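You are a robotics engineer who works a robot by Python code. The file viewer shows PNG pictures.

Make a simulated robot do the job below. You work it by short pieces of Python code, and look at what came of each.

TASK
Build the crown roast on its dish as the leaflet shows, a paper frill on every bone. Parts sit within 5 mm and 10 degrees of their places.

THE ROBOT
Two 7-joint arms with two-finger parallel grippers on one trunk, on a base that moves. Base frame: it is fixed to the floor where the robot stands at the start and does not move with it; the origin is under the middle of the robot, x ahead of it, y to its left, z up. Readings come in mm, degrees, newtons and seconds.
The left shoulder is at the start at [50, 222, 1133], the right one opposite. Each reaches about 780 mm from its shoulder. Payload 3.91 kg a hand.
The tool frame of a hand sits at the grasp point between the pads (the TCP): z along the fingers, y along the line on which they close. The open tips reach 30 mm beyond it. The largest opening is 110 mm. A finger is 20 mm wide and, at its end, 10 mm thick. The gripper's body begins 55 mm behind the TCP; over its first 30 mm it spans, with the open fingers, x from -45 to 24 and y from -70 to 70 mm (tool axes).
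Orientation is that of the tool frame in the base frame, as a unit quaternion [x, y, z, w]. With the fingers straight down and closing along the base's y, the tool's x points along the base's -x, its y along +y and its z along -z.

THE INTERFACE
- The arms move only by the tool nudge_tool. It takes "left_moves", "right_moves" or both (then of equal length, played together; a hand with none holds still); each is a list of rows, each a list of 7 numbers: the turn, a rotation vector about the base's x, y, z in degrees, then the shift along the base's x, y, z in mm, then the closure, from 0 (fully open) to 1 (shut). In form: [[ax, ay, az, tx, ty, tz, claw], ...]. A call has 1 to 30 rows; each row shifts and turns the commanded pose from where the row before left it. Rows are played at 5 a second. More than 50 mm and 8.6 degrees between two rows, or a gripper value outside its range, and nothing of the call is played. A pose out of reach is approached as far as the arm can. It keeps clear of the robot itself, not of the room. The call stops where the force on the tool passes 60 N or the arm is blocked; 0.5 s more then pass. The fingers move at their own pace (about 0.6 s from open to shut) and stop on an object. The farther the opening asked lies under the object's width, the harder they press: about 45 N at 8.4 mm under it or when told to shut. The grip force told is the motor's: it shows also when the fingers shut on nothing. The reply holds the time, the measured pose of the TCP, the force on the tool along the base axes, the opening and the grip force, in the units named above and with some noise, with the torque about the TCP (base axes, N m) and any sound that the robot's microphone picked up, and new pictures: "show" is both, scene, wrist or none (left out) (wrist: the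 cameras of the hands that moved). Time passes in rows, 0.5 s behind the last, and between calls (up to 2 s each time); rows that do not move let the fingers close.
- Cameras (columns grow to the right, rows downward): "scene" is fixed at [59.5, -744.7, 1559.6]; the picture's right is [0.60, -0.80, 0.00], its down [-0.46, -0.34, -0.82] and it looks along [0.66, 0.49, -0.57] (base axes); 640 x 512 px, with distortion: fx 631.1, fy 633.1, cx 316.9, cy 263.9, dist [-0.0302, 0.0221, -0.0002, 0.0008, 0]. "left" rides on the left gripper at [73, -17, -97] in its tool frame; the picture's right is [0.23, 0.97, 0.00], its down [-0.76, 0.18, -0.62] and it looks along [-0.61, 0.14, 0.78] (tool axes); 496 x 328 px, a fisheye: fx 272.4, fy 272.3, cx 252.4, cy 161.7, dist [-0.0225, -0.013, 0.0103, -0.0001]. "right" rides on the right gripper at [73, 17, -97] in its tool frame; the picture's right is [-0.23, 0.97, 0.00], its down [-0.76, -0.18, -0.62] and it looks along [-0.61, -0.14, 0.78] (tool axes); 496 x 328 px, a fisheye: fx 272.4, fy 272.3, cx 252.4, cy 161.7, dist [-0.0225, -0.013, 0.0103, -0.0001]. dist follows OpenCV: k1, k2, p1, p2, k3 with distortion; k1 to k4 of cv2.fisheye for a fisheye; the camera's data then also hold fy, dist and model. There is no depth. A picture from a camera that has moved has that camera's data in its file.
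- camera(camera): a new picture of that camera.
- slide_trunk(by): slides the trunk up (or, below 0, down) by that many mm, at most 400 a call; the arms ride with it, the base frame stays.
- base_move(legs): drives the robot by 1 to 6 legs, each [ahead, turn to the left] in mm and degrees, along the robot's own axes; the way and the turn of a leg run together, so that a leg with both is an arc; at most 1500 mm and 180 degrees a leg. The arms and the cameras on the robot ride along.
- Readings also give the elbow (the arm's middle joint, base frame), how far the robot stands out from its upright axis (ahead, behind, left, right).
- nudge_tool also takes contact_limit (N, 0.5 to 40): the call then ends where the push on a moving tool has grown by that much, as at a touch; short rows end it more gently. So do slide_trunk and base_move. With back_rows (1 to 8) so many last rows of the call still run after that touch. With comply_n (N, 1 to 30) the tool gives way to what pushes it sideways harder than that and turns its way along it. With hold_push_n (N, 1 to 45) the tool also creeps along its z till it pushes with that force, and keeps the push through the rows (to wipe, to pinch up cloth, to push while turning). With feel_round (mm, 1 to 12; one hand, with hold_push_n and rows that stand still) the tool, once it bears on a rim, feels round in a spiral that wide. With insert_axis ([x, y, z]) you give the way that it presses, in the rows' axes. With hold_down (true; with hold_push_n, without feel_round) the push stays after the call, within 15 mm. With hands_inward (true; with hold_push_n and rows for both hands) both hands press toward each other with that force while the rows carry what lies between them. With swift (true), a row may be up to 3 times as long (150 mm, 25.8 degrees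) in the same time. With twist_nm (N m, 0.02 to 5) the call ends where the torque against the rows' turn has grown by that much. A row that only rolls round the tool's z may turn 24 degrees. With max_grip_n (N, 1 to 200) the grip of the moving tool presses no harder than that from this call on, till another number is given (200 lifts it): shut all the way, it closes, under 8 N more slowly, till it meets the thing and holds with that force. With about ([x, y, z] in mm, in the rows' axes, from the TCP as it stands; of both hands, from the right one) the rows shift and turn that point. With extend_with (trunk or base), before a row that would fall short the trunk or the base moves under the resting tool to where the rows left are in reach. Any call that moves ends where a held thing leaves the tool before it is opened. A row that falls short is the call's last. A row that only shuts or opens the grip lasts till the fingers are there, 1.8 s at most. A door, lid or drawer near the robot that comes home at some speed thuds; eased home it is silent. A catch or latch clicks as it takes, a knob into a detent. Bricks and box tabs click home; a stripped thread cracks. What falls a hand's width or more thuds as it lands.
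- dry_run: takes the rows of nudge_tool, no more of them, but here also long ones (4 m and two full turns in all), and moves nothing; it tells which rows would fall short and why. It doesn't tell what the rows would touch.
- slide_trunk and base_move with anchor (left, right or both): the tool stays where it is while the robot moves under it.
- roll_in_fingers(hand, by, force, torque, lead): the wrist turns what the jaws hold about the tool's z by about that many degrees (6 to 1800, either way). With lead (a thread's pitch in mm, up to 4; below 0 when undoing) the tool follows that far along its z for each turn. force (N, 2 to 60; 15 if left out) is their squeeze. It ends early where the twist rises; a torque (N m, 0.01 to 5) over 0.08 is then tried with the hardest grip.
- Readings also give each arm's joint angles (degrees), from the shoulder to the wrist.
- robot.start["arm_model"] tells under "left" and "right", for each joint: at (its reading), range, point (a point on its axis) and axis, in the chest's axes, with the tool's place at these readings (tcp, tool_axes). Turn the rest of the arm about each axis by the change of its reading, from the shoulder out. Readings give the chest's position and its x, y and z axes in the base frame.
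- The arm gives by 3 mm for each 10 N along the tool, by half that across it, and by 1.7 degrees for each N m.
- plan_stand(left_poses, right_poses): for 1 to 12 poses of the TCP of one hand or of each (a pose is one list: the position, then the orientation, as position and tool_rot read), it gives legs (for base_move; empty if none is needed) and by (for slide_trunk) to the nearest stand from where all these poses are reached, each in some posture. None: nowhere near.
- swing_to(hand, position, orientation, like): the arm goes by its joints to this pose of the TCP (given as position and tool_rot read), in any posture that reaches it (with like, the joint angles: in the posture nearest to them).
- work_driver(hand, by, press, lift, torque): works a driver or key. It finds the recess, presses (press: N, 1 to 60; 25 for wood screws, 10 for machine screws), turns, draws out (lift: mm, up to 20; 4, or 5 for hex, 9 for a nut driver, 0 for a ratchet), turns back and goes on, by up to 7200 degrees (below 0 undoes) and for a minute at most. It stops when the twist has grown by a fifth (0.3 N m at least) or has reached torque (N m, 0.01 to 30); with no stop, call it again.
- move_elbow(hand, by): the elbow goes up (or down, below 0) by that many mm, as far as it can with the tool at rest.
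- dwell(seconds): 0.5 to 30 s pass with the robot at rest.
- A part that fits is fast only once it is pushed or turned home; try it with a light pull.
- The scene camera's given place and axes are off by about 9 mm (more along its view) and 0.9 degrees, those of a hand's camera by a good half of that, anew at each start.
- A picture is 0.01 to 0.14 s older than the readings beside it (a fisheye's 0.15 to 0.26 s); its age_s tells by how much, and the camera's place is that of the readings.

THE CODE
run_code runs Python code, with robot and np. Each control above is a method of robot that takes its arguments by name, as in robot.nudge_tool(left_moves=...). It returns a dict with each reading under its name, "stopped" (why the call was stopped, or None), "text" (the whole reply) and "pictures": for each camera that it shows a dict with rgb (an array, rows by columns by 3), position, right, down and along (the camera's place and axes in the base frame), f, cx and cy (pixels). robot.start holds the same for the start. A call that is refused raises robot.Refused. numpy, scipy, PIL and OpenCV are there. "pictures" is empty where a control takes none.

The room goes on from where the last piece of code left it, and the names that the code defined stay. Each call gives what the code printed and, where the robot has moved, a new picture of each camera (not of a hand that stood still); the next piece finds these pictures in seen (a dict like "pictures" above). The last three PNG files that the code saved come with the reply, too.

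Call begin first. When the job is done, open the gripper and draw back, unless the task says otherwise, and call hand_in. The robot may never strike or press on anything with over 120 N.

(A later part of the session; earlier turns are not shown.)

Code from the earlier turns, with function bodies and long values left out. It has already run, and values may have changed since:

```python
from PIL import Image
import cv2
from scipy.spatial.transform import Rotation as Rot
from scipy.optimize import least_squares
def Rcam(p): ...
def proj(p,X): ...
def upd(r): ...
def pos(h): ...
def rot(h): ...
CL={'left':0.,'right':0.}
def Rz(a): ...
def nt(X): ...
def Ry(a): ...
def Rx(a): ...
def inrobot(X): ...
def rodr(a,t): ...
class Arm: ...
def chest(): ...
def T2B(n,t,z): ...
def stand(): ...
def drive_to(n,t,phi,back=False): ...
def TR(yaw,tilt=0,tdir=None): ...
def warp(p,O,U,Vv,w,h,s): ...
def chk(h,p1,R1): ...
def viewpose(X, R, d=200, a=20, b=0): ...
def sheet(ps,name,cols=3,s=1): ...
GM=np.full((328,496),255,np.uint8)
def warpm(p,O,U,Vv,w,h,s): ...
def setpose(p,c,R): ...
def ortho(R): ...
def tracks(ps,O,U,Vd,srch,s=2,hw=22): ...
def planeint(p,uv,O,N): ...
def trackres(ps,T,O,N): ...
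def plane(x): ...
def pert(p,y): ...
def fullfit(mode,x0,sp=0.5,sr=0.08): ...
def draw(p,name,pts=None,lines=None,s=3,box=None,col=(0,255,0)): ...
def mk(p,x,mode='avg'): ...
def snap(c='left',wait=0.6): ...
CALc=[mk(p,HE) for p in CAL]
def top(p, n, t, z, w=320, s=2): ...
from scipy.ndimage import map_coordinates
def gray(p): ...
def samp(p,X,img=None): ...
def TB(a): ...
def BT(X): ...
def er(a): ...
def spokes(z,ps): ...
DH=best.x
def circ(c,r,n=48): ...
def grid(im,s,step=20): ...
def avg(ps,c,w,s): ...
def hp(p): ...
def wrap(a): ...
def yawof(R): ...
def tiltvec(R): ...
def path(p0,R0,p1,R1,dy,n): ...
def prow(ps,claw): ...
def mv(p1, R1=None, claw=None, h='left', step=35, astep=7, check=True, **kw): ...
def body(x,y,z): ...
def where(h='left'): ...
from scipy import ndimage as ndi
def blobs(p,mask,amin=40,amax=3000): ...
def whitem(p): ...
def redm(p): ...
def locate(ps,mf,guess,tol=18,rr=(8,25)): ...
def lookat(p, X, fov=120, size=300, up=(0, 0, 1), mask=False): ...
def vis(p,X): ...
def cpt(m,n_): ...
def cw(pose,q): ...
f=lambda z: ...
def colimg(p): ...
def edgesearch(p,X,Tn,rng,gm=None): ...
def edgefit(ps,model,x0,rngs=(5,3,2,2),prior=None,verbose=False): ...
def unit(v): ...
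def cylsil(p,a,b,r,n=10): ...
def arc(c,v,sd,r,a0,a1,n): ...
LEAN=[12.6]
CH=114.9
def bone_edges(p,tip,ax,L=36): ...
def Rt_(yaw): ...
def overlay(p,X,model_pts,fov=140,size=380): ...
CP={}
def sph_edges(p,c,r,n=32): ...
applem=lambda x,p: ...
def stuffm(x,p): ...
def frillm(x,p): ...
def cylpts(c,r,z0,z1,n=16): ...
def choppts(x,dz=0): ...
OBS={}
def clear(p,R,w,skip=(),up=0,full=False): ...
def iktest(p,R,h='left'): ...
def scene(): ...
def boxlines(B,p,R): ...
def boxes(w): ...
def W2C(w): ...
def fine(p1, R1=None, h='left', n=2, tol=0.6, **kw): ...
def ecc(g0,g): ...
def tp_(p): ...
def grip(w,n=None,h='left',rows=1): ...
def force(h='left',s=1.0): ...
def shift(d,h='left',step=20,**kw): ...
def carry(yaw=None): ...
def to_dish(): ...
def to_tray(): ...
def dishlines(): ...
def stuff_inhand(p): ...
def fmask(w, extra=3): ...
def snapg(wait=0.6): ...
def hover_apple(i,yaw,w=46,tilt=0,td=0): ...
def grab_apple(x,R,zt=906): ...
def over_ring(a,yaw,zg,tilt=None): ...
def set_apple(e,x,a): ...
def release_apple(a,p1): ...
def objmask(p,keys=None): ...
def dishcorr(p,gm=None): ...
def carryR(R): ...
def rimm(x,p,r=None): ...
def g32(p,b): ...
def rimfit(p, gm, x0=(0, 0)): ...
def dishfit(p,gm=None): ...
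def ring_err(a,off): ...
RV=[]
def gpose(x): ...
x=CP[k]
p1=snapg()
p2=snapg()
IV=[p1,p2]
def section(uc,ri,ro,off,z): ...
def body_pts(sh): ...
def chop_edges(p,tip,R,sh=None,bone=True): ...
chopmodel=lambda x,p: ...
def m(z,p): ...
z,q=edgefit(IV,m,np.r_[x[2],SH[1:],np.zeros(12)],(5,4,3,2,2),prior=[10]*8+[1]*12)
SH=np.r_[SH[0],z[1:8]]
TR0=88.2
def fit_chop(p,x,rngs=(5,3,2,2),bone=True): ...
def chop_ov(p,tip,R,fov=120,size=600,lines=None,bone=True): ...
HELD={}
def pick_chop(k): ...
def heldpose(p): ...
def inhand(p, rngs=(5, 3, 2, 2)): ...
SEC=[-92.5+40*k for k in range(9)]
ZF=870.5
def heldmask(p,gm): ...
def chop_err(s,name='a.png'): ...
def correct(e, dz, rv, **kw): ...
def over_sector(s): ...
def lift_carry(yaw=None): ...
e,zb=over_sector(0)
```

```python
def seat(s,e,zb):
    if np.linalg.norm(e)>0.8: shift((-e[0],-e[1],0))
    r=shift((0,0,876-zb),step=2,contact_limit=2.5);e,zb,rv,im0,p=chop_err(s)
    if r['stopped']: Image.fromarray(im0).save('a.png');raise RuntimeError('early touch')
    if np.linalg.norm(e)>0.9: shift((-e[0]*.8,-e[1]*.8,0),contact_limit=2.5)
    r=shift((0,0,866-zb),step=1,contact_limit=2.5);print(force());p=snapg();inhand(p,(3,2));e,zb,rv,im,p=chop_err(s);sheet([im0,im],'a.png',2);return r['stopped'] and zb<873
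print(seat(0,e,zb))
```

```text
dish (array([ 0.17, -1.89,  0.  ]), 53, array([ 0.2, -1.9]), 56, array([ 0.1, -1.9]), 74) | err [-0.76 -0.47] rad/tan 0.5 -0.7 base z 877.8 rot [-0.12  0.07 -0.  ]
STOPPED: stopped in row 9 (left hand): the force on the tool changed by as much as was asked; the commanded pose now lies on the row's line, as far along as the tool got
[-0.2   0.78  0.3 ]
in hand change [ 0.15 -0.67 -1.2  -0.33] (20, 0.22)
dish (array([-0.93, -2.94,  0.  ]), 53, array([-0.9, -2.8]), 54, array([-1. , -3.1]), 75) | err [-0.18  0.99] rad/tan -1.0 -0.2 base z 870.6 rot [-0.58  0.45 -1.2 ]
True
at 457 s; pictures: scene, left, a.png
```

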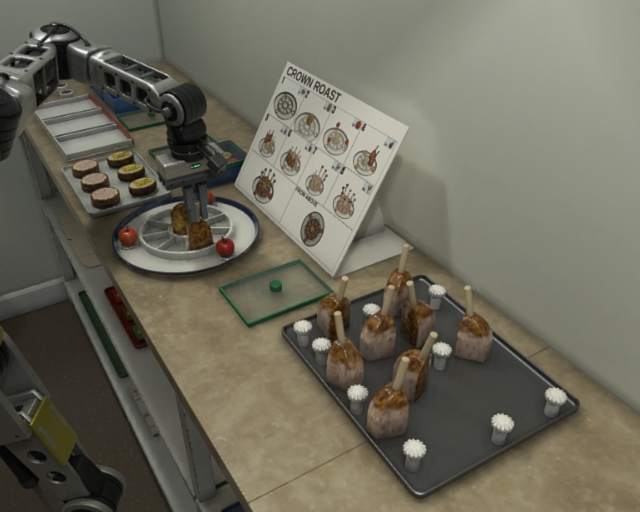

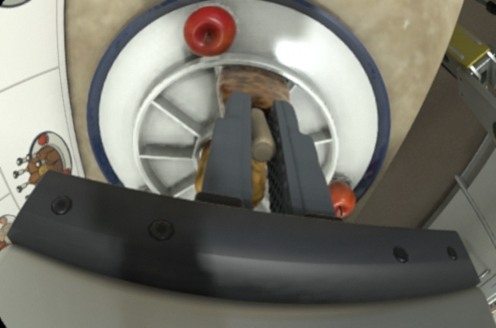

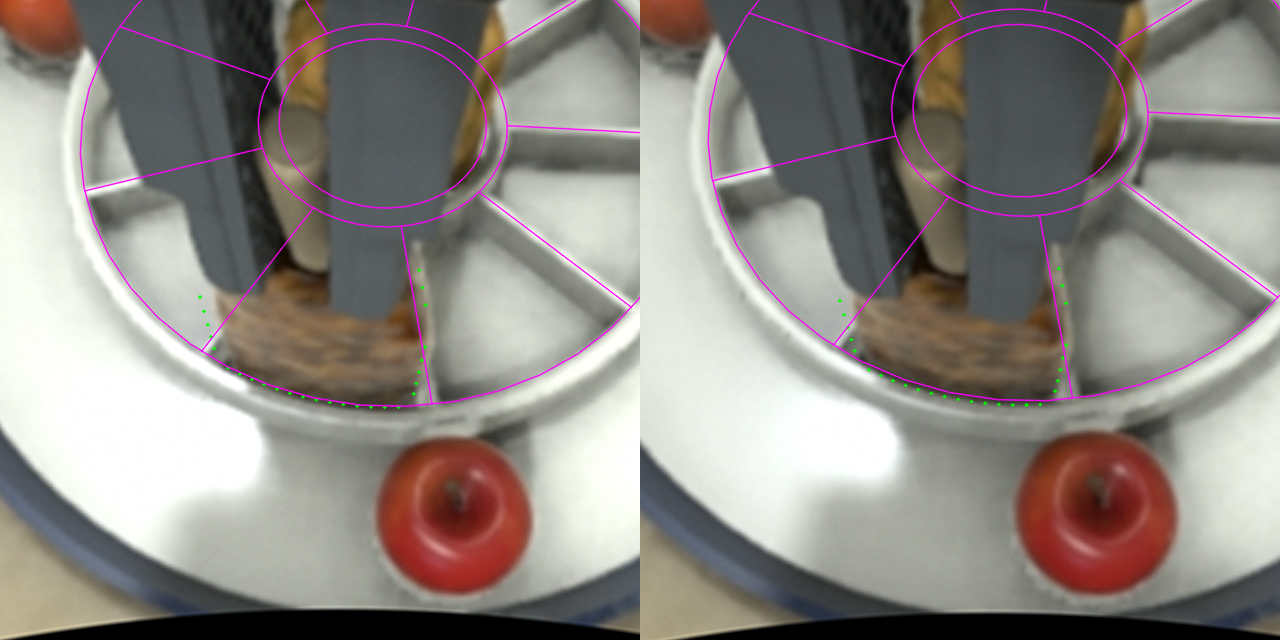

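```python
def seat(s,e,zb):
    if np.linalg.norm(e)>0.8: shift((-e[0],-e[1],0))
    r=shift((0,0,876-zb),step=2,contact_limit=2.5);e,zb,rv,im0,p=chop_err(s)
    if r['stopped']: Image.fromarray(im0).save('b.png');raise RuntimeError('early touch')
    if np.linalg.norm(e)>0.9: shift((-e[0]*.8,-e[1]*.8,0),contact_limit=2.5)
    r=shift((0,0,866-zb),step=1,contact_limit=2.5);print(force());e,zb,rv,im,p=chop_err(s);HELD['im']=[im0,im];sheet([im0,im],'b.png',2)
    return bool(r['stopped']) and zb<873.5
PL={}
def release_chop(s):
    a=SEC[s];grip(28,rows=2);shift((0,0,50),step=10);p=snapg();x0=np.r_[DH[:2]+TR0*er(a)[:2],a];OBS['c%d'%s]=choppts(x0,4.6)
    q,d=dishcorr(p);tipf=lambda x:T2B(x[0],x[1],ZF+CH)
    def m(x,p):
        X,Tn,W=chop_edges(p,tipf(x),Rt_(x[2]));return X,Tn,W*(X[:,2]>884)
    x,qq=edgefit([q],m,x0,(4,3,2));PL[s]=x;e=x[:2]-x0[:2];print('placed',s,'tip rad/tan %.1f %.1f yaw %.1f'%(e@er(a)[:2],e@er(a+90)[:2],x[2]-a),qq)
    sheet(HELD.get('im',[])[-1:]+[chop_ov(q,tipf(x),Rt_(x[2]),150,640,dishlines())],'b.png',2)
release_chop(0);carry(150);to_tray();pick_chop('H')
```

```text
Traceback (most recent call last):
  File "code63", line 17, in <module>
    release_chop(0);carry(150);to_tray();pick_chop('H')
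    ~~~~~~~~~~~~^^^
  File "code63", line 12, in release_chop
    q,d=dishcorr(p);tipf=lambda x:T2B(x[0],x[1],ZF+CH)
        ~~~~~~~~^^^
  File "code44", line 9, in dishcorr
    d,n,sc=dishfit(p,objmask(p) if gm is None else gm);q=dict(p);q['position']=p['position']-TB([d[0],d[1],0]);q['tp']=p['tp']-TB([d[0],d[1],0]);return q,(d,n,sc)
    ^^^^^^
ValueError: too many values to unpack (expected 3)
at 460 s; pictures: scene, left
```

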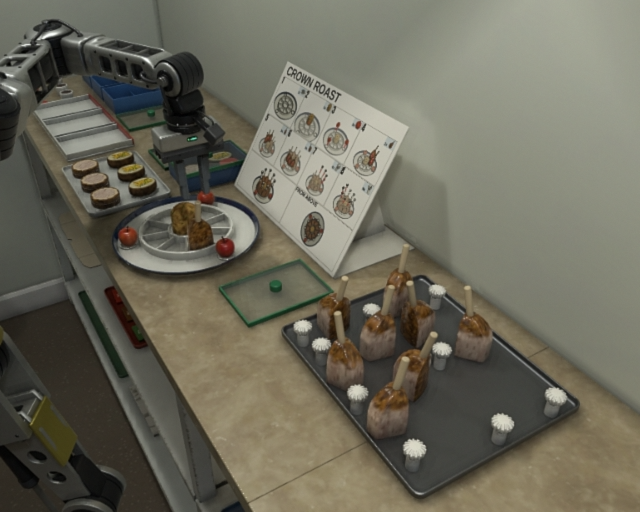

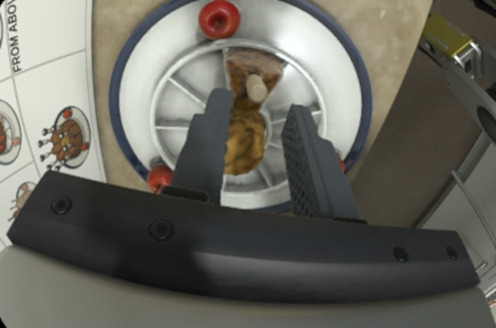

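```python
def dishcorr(p,gm=None):
    r=dishfit(p,objmask(p) if gm is None else gm);d=r[0];q=dict(p);q['position']=p['position']-TB(d);q['tp']=p['tp']-TB(d);return q,r
def check_chop(s):
    a=SEC[s];p=snapg();x0=np.r_[DH[:2]+TR0*er(a)[:2],a];OBS['c%d'%s]=choppts(x0,4.6)
    q,d=dishcorr(p);tipf=lambda x:T2B(x[0],x[1],ZF+CH)
    def m(x,p):
        X,Tn,W=chop_edges(p,tipf(x),Rt_(x[2]));return X,Tn,W*(X[:,2]>884)
    x,qq=edgefit([q],m,x0,(4,3,2));PL[s]=x;e=x[:2]-x0[:2];print('placed',s,'tip rad/tan %.1f %.1f yaw %.1f'%(e@er(a)[:2],e@er(a+90)[:2],x[2]-a),qq)
    sheet(HELD.get('im',[])[-1:]+[chop_ov(q,tipf(x),Rt_(x[2]),150,640,dishlines())],'b.png',2)
def release_chop(s): grip(28,rows=2);shift((0,0,50),step=10);check_chop(s)
check_chop(0);carry(150);to_tray();pick_chop('H')
```

```text
placed 0 tip rad/tan 1.8 3.2 yaw 1.0 (51, 0.39)
legs [[0.0, -56.232118864091305], [341.5688506480763, 0.0], [0.0, 30.25837830043227]] stand [ 192.66 -186.64  -60.03]
clear [('f5', (40.4, 0)), ('G', (40.5, 0)), ('f6', (48.7, 3))]
seen [ 734.67 -213.49    1.47] [-0.86 -0.67 -3.63] (65, 0.42)
again [ 734.98 -213.55    0.74] (54, 0.5) [ -2.71  -1.09 -14.86] -1.0061682028634777
at grip [ 733.94 -214.56    0.02] (55, 0.43) [ 0.38 -0.77 -0.05]
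left [ 728.73 -213.86  989.5 ] yaw -179.2 tilt 0.2 w 10.2 gf 25.0 F [0.3, 0.0, -0.7] q [65.3, 101.6, -75.0, 118.8, -90.1, 79.7, 78.6]
in hand change [-0.42  0.02 -1.73  0.67] (19, 0.44)
at 484 s; pictures: scene, right, left, b.png, a.png
```

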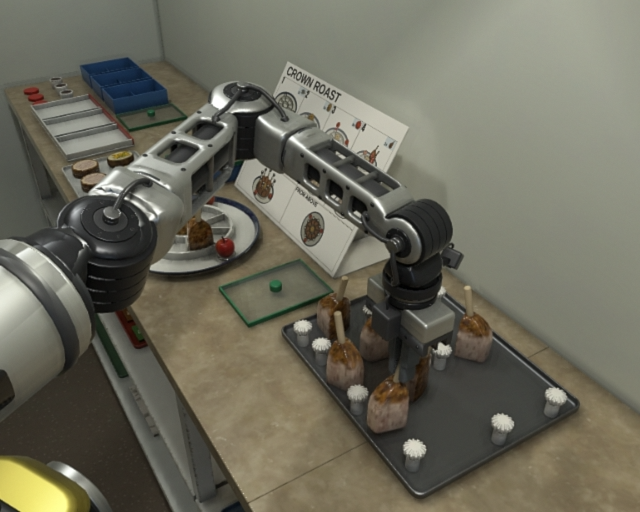

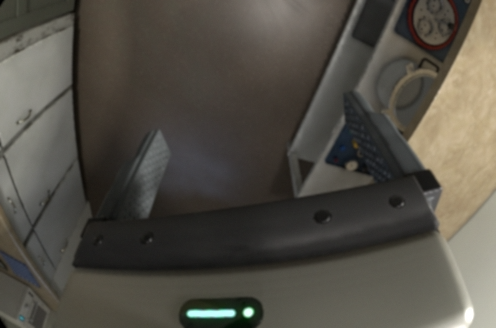

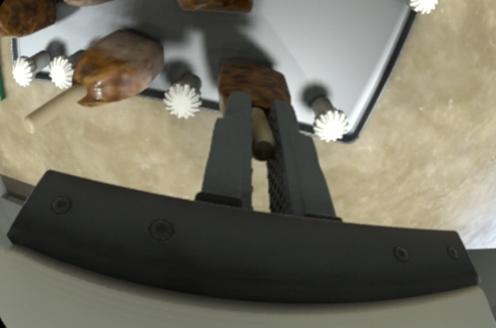

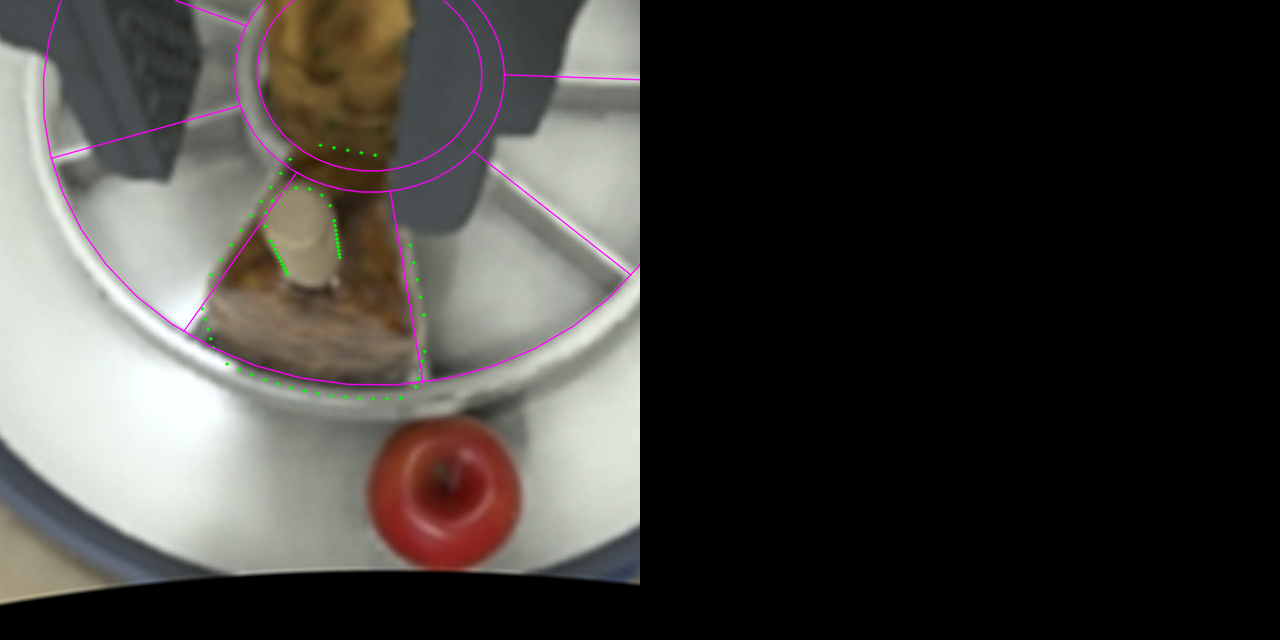

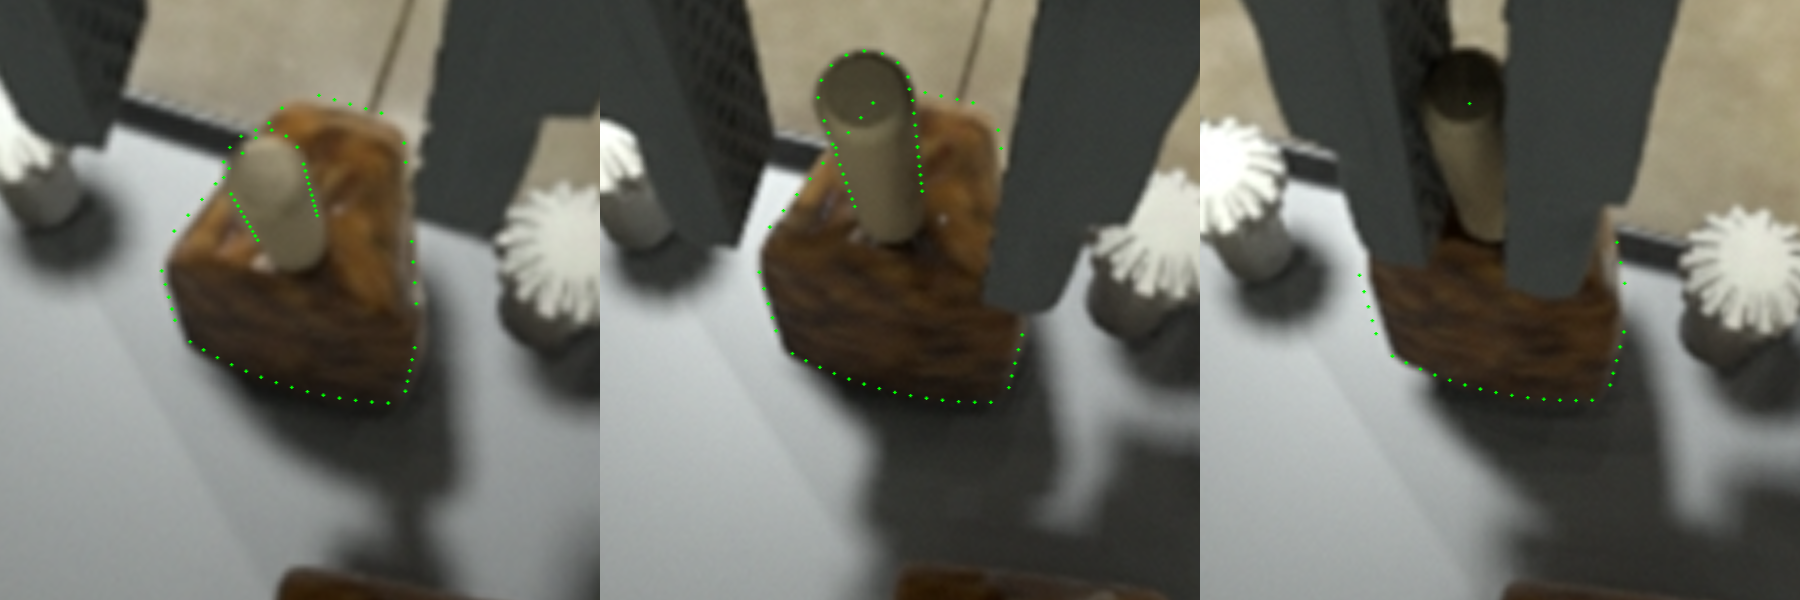

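```python
lift_carry();to_dish();e,zb=over_sector(1)
```

```text
legs [[0.0, -30.07716214806922], [-338.4792873524209, 0.0], [0.0, 55.07550927028893]] stand [194.61 145.46 -34.83]
in hand change [ 0.2  -0.05  0.72 -0.16] (21, 0.4)
dish (array([-0.36, -1.96,  0.  ]), 45, array([-0.3, -2.2]), 69, array([-0.4, -1.8]), 58) | err [1.  0.5] rad/tan 0.2 1.1 base z 946.5 rot [-0.14 -0.04  0.56]
dish (array([-0.16, -1.79,  0.  ]), 33, array([-0.4, -1.9]), 68, array([-0.1, -1.8]), 64) | err [0.2  0.94] rad/tan -0.6 0.7 base z 896.2 rot [-0.15 -0.03  0.11]
dish (array([-0.54, -2.1 ,  0.  ]), 32, array([-0.8, -2. ]), 63, array([-0.4, -2.1]), 58) | err [-0.71  1.27] rad/tan -1.4 0.2 base z 887.9 rot [-0.21 -0.05  0.  ]
left [717.45 327.78 996.5 ] yaw 127.7 tilt 0.1 w 10.3 gf 25.1 F [-0.2, 0.2, -0.5] q [63.1, 94.8, -68.9, 112.9, -90.2, 83.8, 0.8]
at 504 s; pictures: scene, right, left, a.png
```

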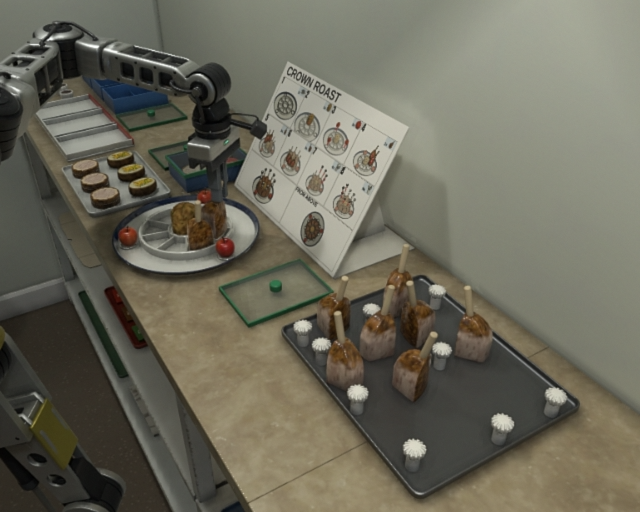

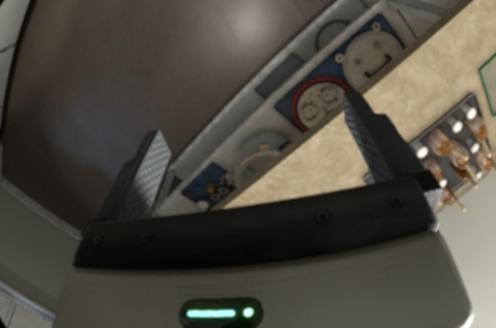

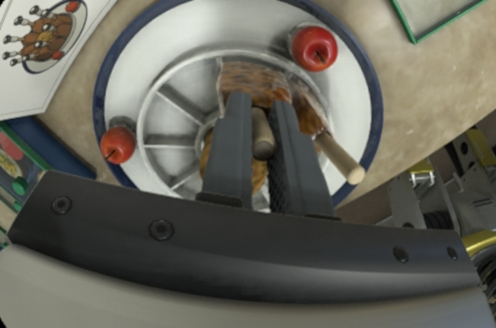

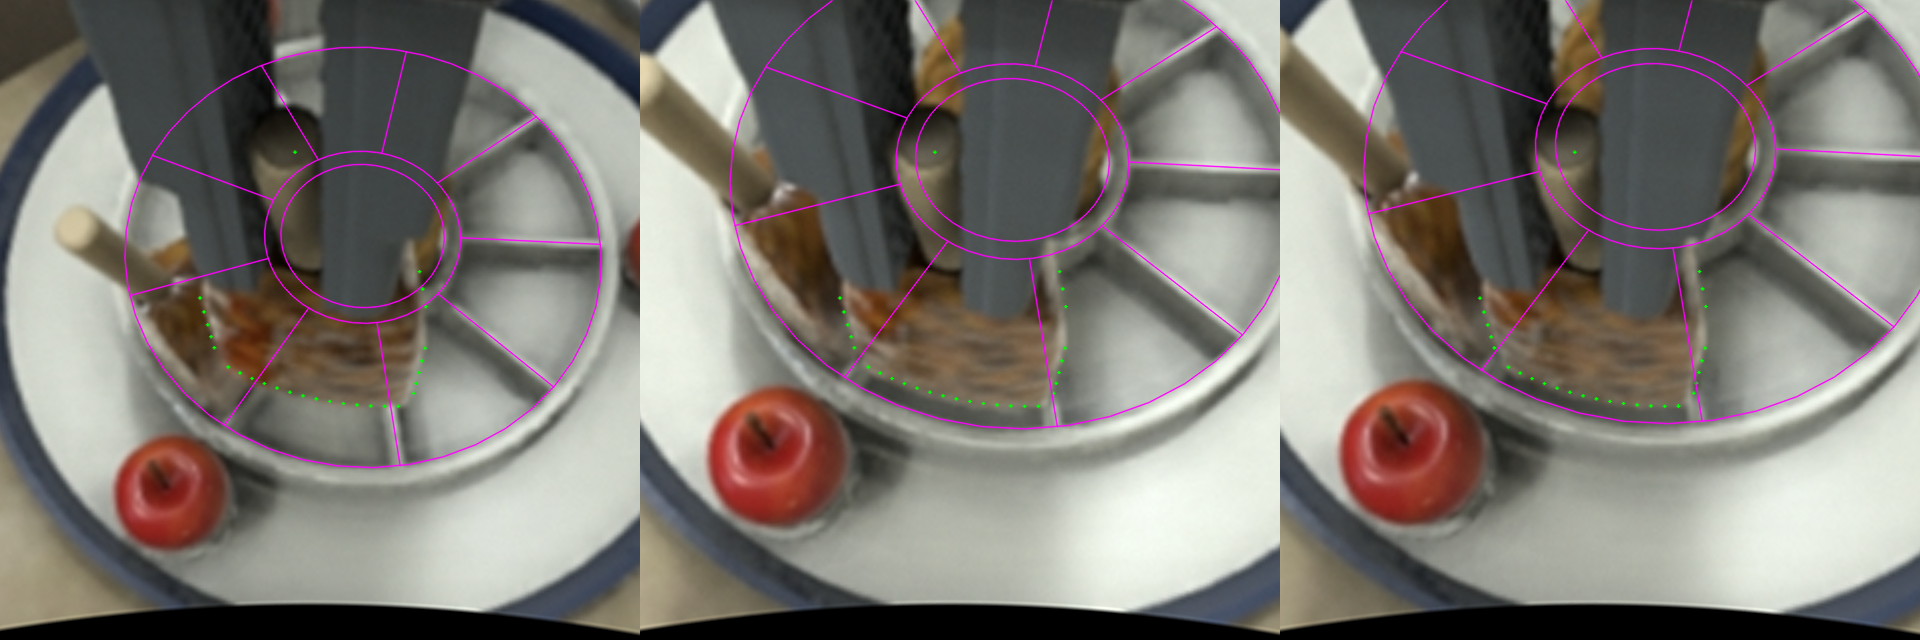

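```python
if seat(1,e,zb):
    release_chop(1)
    mv(T2B(*(DH[:2]+70*er(-72.5)[:2]),1060),TR(107.5),claw=0);p=snapg();q,d=dishcorr(p);print(d)
    def crownfit(qs,s,x0=None):
        a=SEC[s];x0=np.r_[DH[:2]+TR0*er(a)[:2],a]
        def m(x,p):
            X,Tn,W=chop_edges(p,T2B(x[0],x[1],ZF+CH),Rt_(x[2]));return X,Tn,W*(X[:,2]>884)
        x,qq=edgefit(qs,m,x0,(4,3,2));e=x[:2]-x0[:2];print('chop',s,'tip rad/tan %.1f %.1f yaw %.1f'%(e@er(a)[:2],e@er(a+90)[:2],x[2]-a),qq);return x,m(x,qs[0])
    r0=crownfit([q],0);r1=crownfit([q],1)
    draw(q,'a.png',np.r_[r0[1][0][r0[1][2]>0],r1[1][0][r1[1][2]>0]],dishlines(),7,(170,0,370,150))
```

```text
dish (array([ 0.55, -1.53,  0.  ]), 34, array([ 0.3, -1.3]), 48, array([ 0.8, -1.7]), 62) | err [-0.25  0.21] rad/tan -0.3 -0.1 base z 876.0 rot [-0.23 -0.1   0.07]
STOPPED: stopped in row 8 (left hand): the force on the tool changed by as much as was asked; the commanded pose now lies on the row's line, as far along as the tool got
[-0.28 -0.11 -0.2 ]
dish (array([-0.75, -1.55,  0.  ]), 34, array([-0.8, -1.5]), 49, array([-0.7, -1.6]), 76) | err [-0.31  0.55] rad/tan -0.6 0.1 base z 870.6 rot [-0.22 -0.1   0.02]
placed 1 tip rad/tan 0.1 0.3 yaw -0.5 (50, 0.41)
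(array([-0.6 , -1.74,  0.  ]), 65, array([-0.5, -1.8]), 127, array([-0.6, -1.7]), 53)
chop 0 tip rad/tan 1.6 1.4 yaw 1.5 (39, 0.41)
chop 1 tip rad/tan 0.2 0.4 yaw 1.2 (54, 0.44)
at 515 s; pictures: scene, left, b.png, a.png
```

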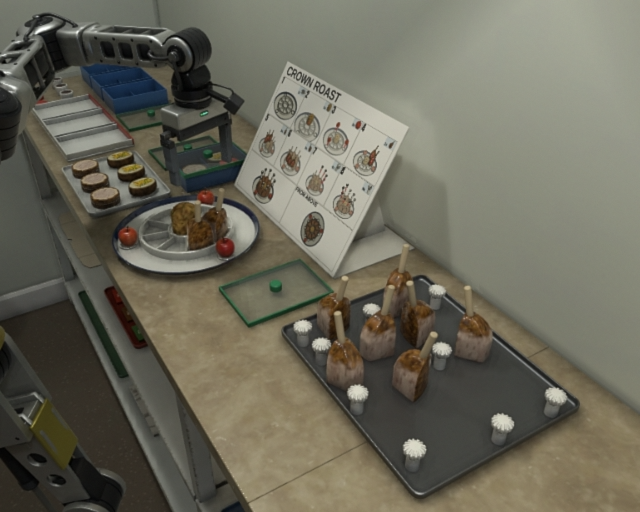

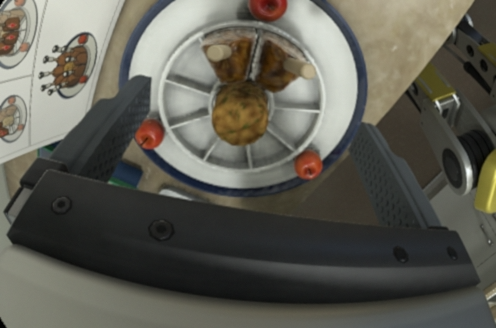

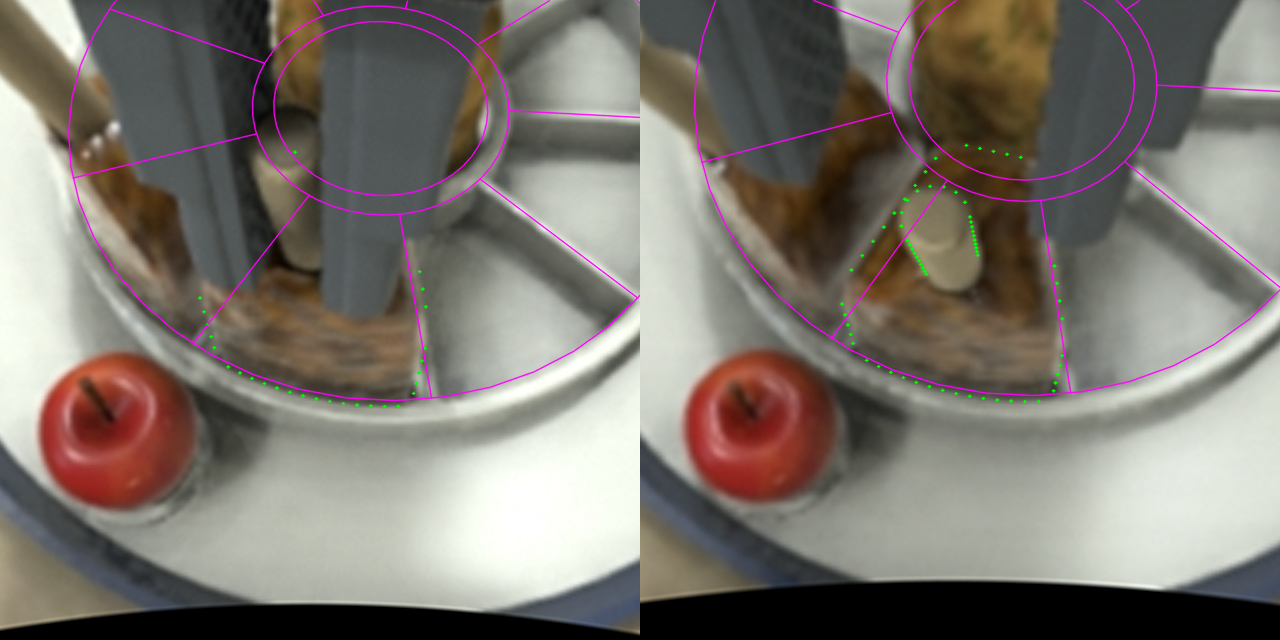

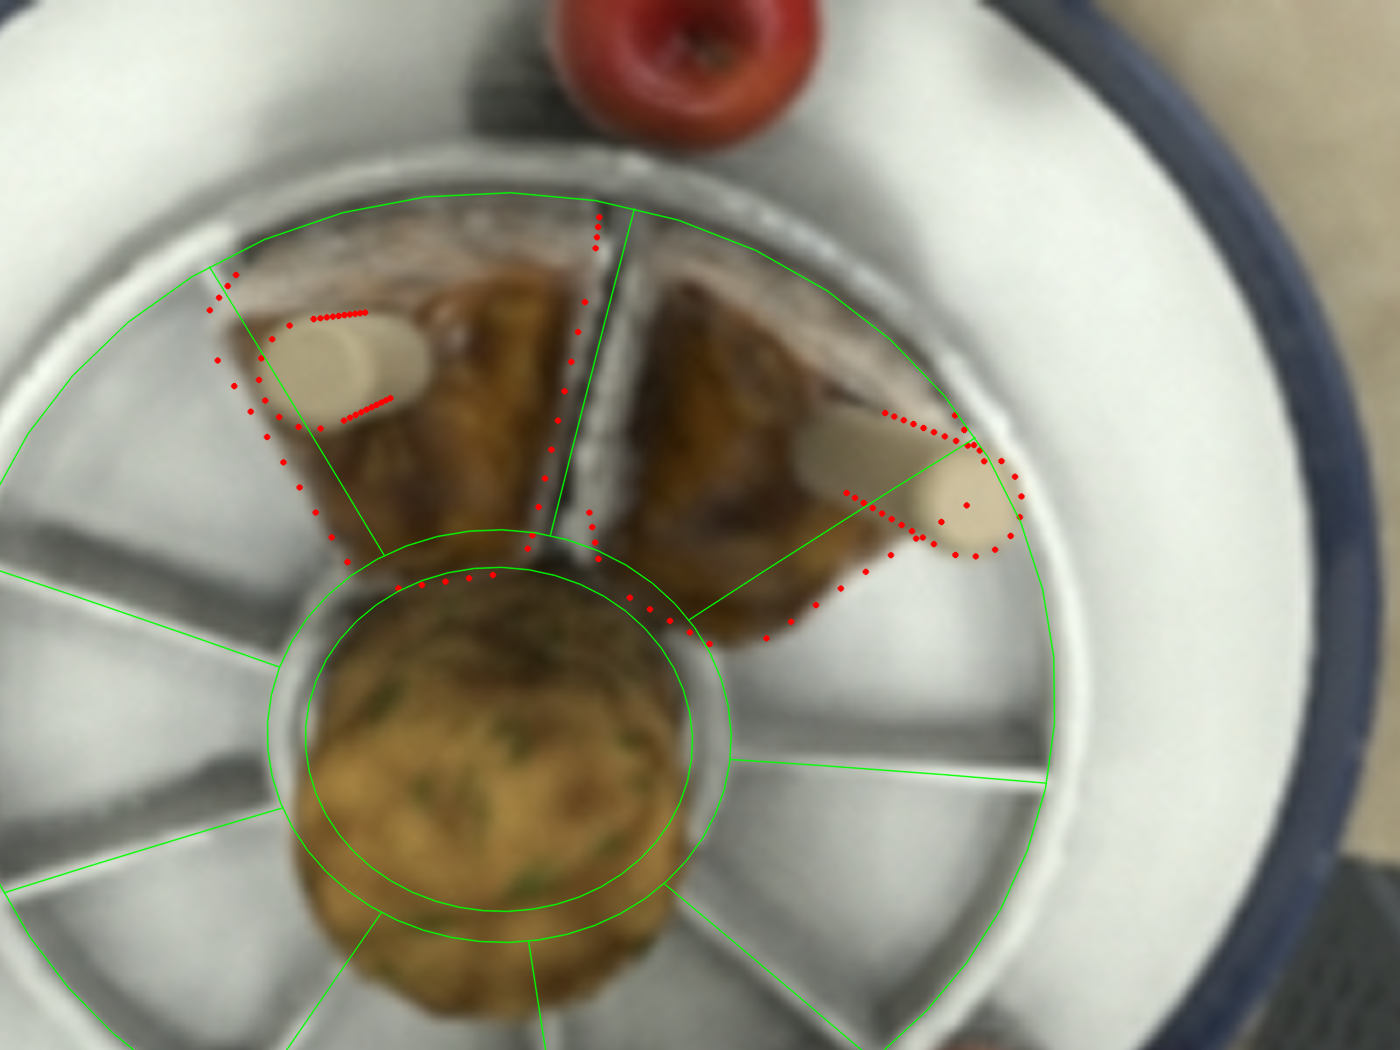

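```python
carry(150);to_tray();pick_chop('G');Image.open('a.png').save('c.png');lift_carry();to_dish();e,zb=over_sector(2)
```

```text
legs [[0.0, -55.376808177121134], [334.4224847010673, 0.0], [0.0, 30.186563812553175]] stand [ 194.   -188.16  -60.03]
clear [('f4', (44.7, 0)), ('D', (71.3, 6)), ('f5', (71.5, 3))]
seen [ 796.87 -195.46  -63.15] [-0.53  0.15  0.52] (64, 0.42)
again [ 796.56 -195.88  -67.57] (58, 0.48) [ -0.32  -0.57 -12.73] -4.223840547714815
at grip [ 797.04 -194.77  -64.06] (59, 0.47) [-0.98 -0.3  -0.6 ]
left [ 794.62 -190.72  989.3 ] yaw 112.8 tilt 0.2 w 10.5 gf 23.1 F [0.1, 0.3, -1.1] q [58.4, 101.3, -69.0, 104.4, -86.6, 78.8, -3.4]
in hand change [-0.16  0.03  0.73  0.41] (21, 0.28)
legs [[0.0, -30.24926452085154], [-337.8022549741931, 0.0], [0.0, 55.24761164307125]] stand [198.56 154.38 -34.94]
in hand change [-0.18 -0.07  3.48  0.34] (22, 0.45)
dish (array([ 0.49, -0.91,  0.  ]), 42, array([ 0.5, -0.9]), 66, array([ 1. , -0.7]), 50) | err [-0.5  -0.19] rad/tan -0.4 -0.3 base z 943.4 rot [ 0.07 -0.12  3.26]
dish (array([ 0.8 , -0.42,  0.  ]), 30, array([ 0.7, -0.7]), 63, array([ 0.8, -0.3]), 54) | err [1.13 0.51] rad/tan 1.0 0.7 base z 897.8 rot [ 0.12 -0.12  0.23]
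dish (array([ 0.29, -1.45,  0.  ]), 29, array([ 0. , -1.6]), 60, array([ 0.4, -1.4]), 53) | err [-0.44  0.46] rad/tan -0.5 0.4 base z 887.5 rot [ 0.22 -0.16  0.2 ]
left [751.21 377.42 995.8 ] yaw 168.3 tilt 0.3 w 10.5 gf 24.2 F [-0.3, -0.6, -1.4] q [66.3, 96.5, -71.3, 104.3, -88.8, 84.8, 31.5]
at 555 s; pictures: scene, right, left, c.png, a.png
```

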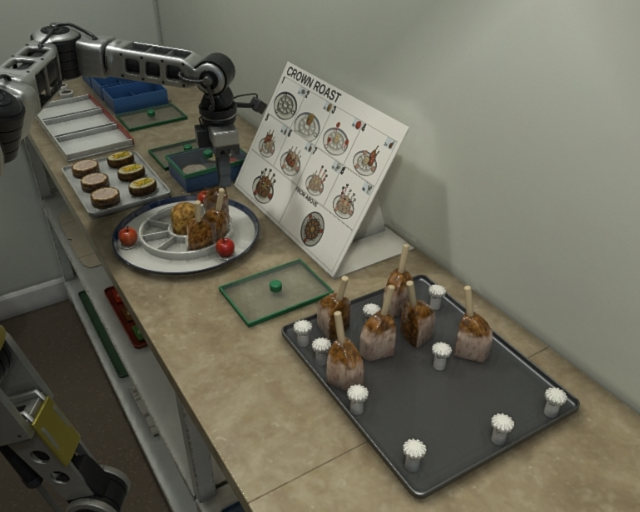

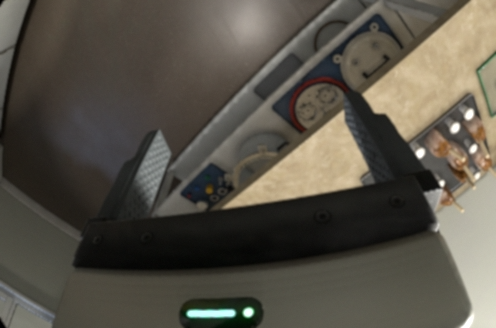

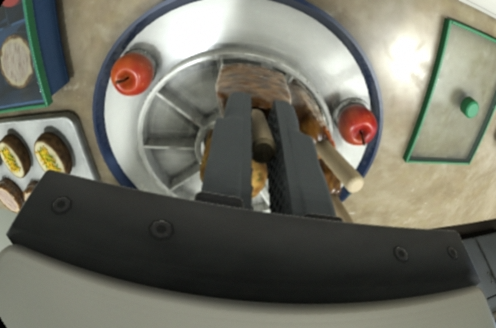

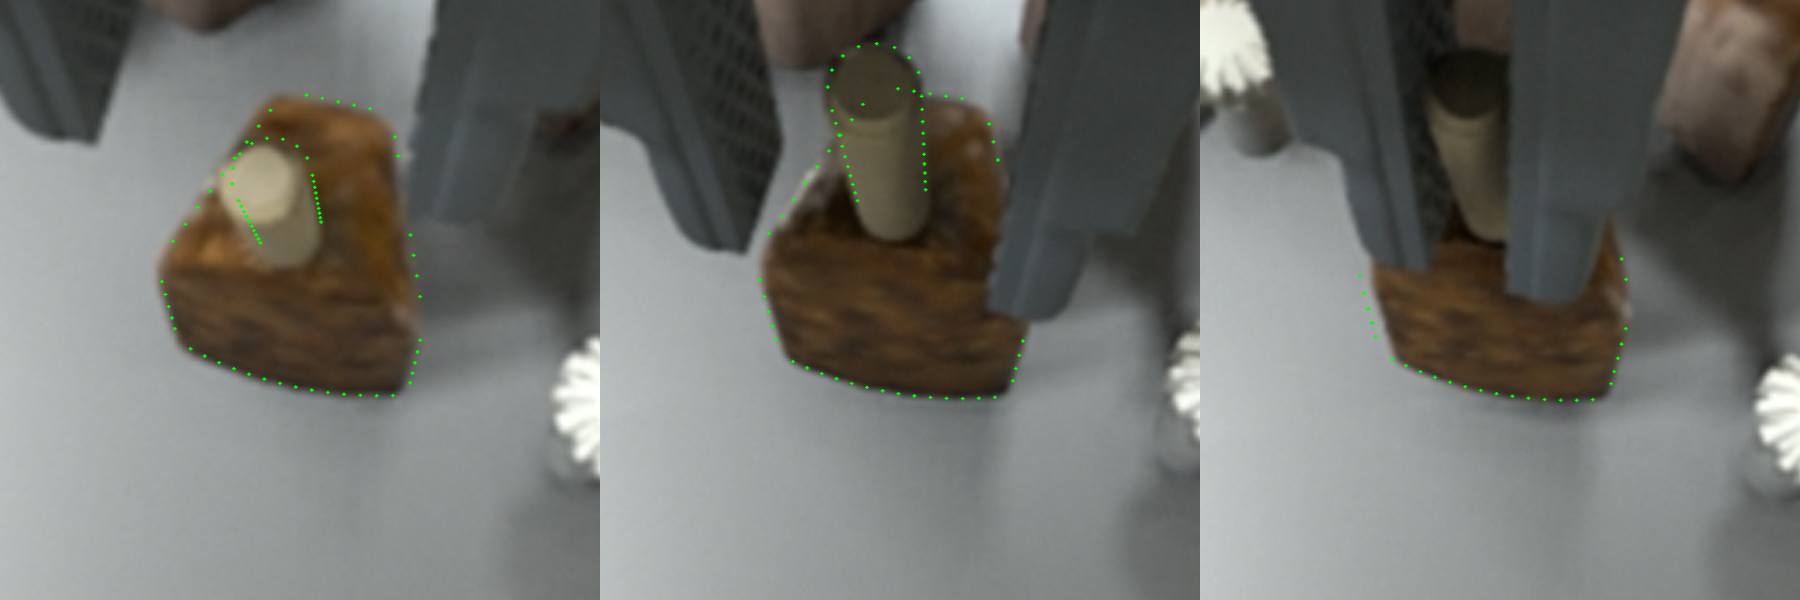

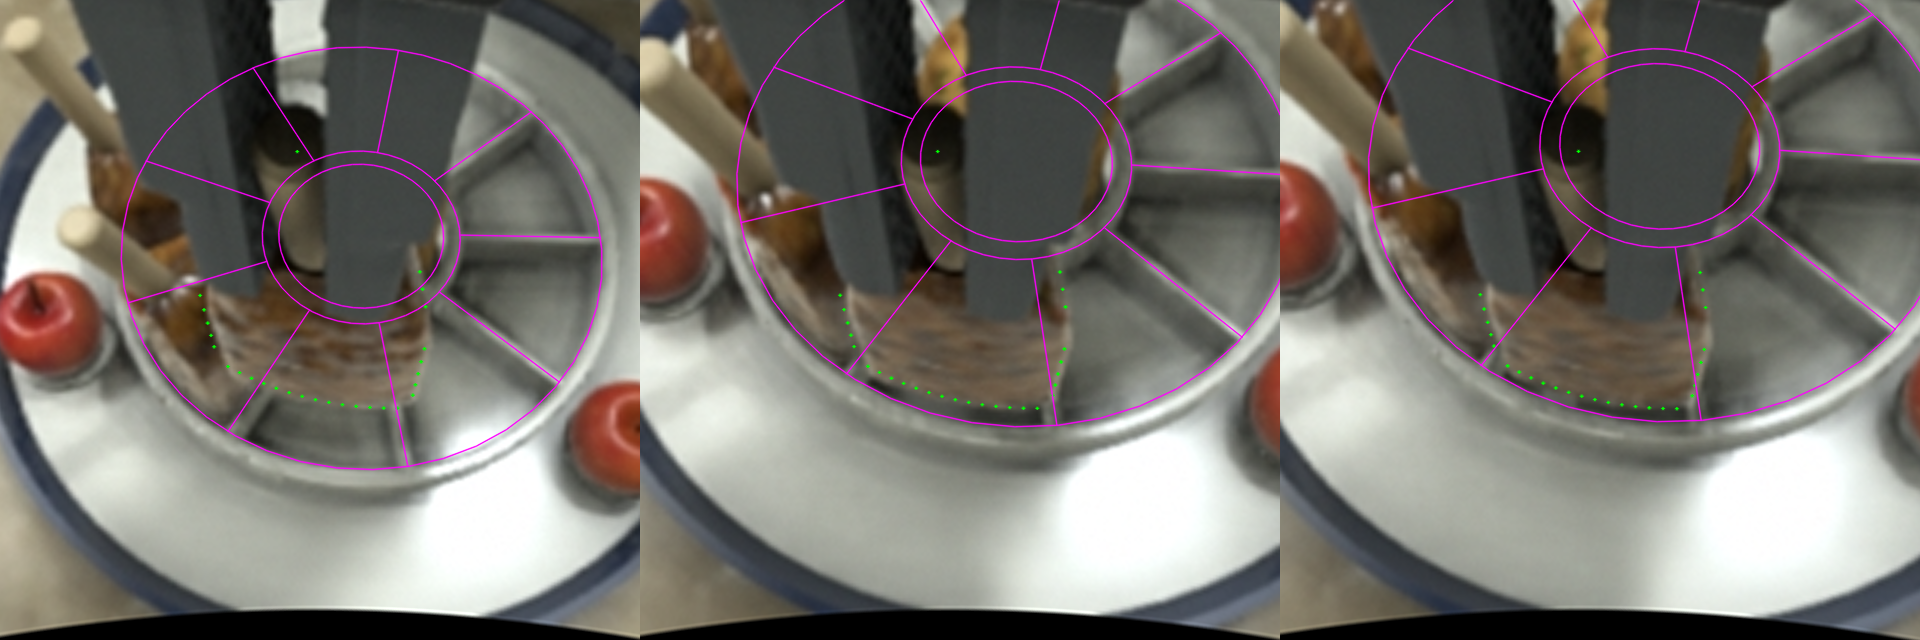

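```python
def profile(p,gm,C,N,rng):
    rs=np.arange(-rng,rng+.01,0.25);Q=TB(C[:,None]+N[:,None]*rs[None,:,None]);uv=proj(p,Q.reshape(-1,3))
    V=map_coordinates(gray(p),[uv[:,1],uv[:,0]],order=1).reshape(len(C),-1);ok=(map_coordinates(gm,[uv[:,1],uv[:,0]],order=0)>0).reshape(len(C),-1).all(1)
    return rs,V,ok
def dishfit(p,gm=None):
    gm=GM if gm is None else gm
    E,d=rimfit(p,gm);y=np.zeros(3)
    if len(d)>8: y[:2]=least_squares(lambda y:np.r_[(E@y-d),y*0.1],y[:2],loss='cauchy',f_scale=0.7).x
    A=np.repeat(DH[3]+40*np.arange(9),14);rr=np.tile(np.linspace(44,84,14),9);o=DH[:3]+[y[0],y[1],0];N=er(A+90)
    rs,V,ok=profile(p,gm,o+er(A)*rr[:,None],N,5.5);V=ndi.gaussian_filter1d(V,1.5,axis=1)
    Rg=np.full_like(V,-99);k=10;Rg[:,k:-k]=np.minimum(V[:,k:-k]-V[:,:-2*k],V[:,k:-k]-V[:,2*k:])*0.5+0.25*(2*V[:,k:-k]-V[:,:-2*k]-V[:,2*k:]);i=Rg.argmax(1);ok&=(Rg.max(1)>12)&(i>k)&(i<len(rs)-k-1)
    Js=np.c_[N[ok,:2],np.radians(rr[ok])];ds=rs[i][ok]+N[ok,:2]@y[:2]
    A2=(DH[3]+40*np.arange(9)[:,None]+np.linspace(8,32,7)).ravel();N=er(A2);rs,V,ok=profile(p,gm,o+87.2*N,N,3.5);G=ndi.gaussian_filter1d(V,2,axis=1,order=1);i=G.argmax(1);ok&=(G.max(1)>1.5)&(i>2)&(i<len(rs)-3)
    Jr=np.c_[N[ok,:2],np.zeros(ok.sum())];dr=rs[i][ok]+N[ok,:2]@y[:2]
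    J=np.r_[np.c_[E,np.zeros(len(E))],Js,Jr*.7];D=np.r_[d,ds,dr*.7]
    s=least_squares(lambda y:np.r_[J@y-D,y*[.1,.1,1]],y,loss='cauchy',f_scale=0.5)
    return np.r_[s.x[:2],0],round(float(s.x[2]),2),(len(d),len(ds),len(dr)),round(float(np.median(np.abs(s.fun))),2)
for p in CALc+RV[:6]: print(dishfit(p,objmask(p) if 'gm' in p else None))
def dishcorr(p,gm=None):
    r=dishfit(p,objmask(p) if gm is None else gm);Q=Rz(-r[1]).as_matrix();c=TB(DH[:3]);f=lambda X:c+Q@(X-c-TB(r[0]))
    q=setpose(p,f(p['position']),Q@Rcam(p));q['tp']=f(p['tp']);q['tR']=Q@p['tR'];return q,r
def chop_err(s):
    a=SEC[s];p=snapg();q,d=dishcorr(p,heldmask(p,objmask(p)));tip,R=heldpose(q)
    base=BT(tip+R@np.array([-26,0,-CH]));want=DH[:3]+(TR0-26)*er(a);e=base[:2]-want[:2]
    rv=Rot.from_matrix(Rt_(a)@R.T).as_rotvec(degrees=True)
    print('dish',d,'| err',e,'rad/tan %.1f %.1f'%(e@er(a)[:2],e@er(a+90)[:2]),'base z %.1f'%base[2],'rot',rv)
    im=chop_ov(q,tip,R,150,640,dishlines(),bone=False);return e,base[2],rv,im,p
e,zb,rv,im,p=chop_err(2);Image.fromarray(chop_ov(dishcorr(p,heldmask(p,objmask(p)))[0],*heldpose(dishcorr(p,heldmask(p,objmask(p)))[0]),120,1000,dishlines(),bone=False)).save('a.png')
```

```text
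(array([ 0.51, -0.3 ,  0.  ]), -0.07, (63, 86, 38), 0.18)
(array([-0.49, -1.26,  0.  ]), 0.13, (63, 61, 38), 0.3)
(array([0.01, 0.07, 0.  ]), 0.06, (60, 70, 35), 0.12)
(array([-0.88, -0.25,  0.  ]), -0.09, (65, 84, 37), 0.16)
(array([0.04, 0.11, 0.  ]), -0.07, (73, 109, 41), 0.13)
(array([0.06, 0.32, 0.  ]), -0.05, (80, 115, 56), 0.21)
(array([-0.32, -2.58,  0.  ]), 0.34, (41, 34, 24), 0.16)
(array([-0.24, -2.08,  0.  ]), 0.09, (47, 49, 42), 0.2)
(array([ 0.18, -0.18,  0.  ]), 0.37, (58, 76, 41), 0.21)
(array([-1.19, -0.23,  0.  ]), 0.04, (46, 68, 36), 0.15)
(array([-1.4 , -1.24,  0.  ]), -0.04, (50, 62, 35), 0.25)
(array([-0.41, -1.16,  0.  ]), 0.25, (40, 56, 33), 0.23)
dish (array([ 0.14, -1.54,  0.  ]), 0.07, (29, 24, 19), 0.14) | err [-0.26  0.42] rad/tan -0.3 0.4 base z 887.5 rot [ 0.23 -0.16  0.26]
at 556 s; pictures: scene, a.png
```

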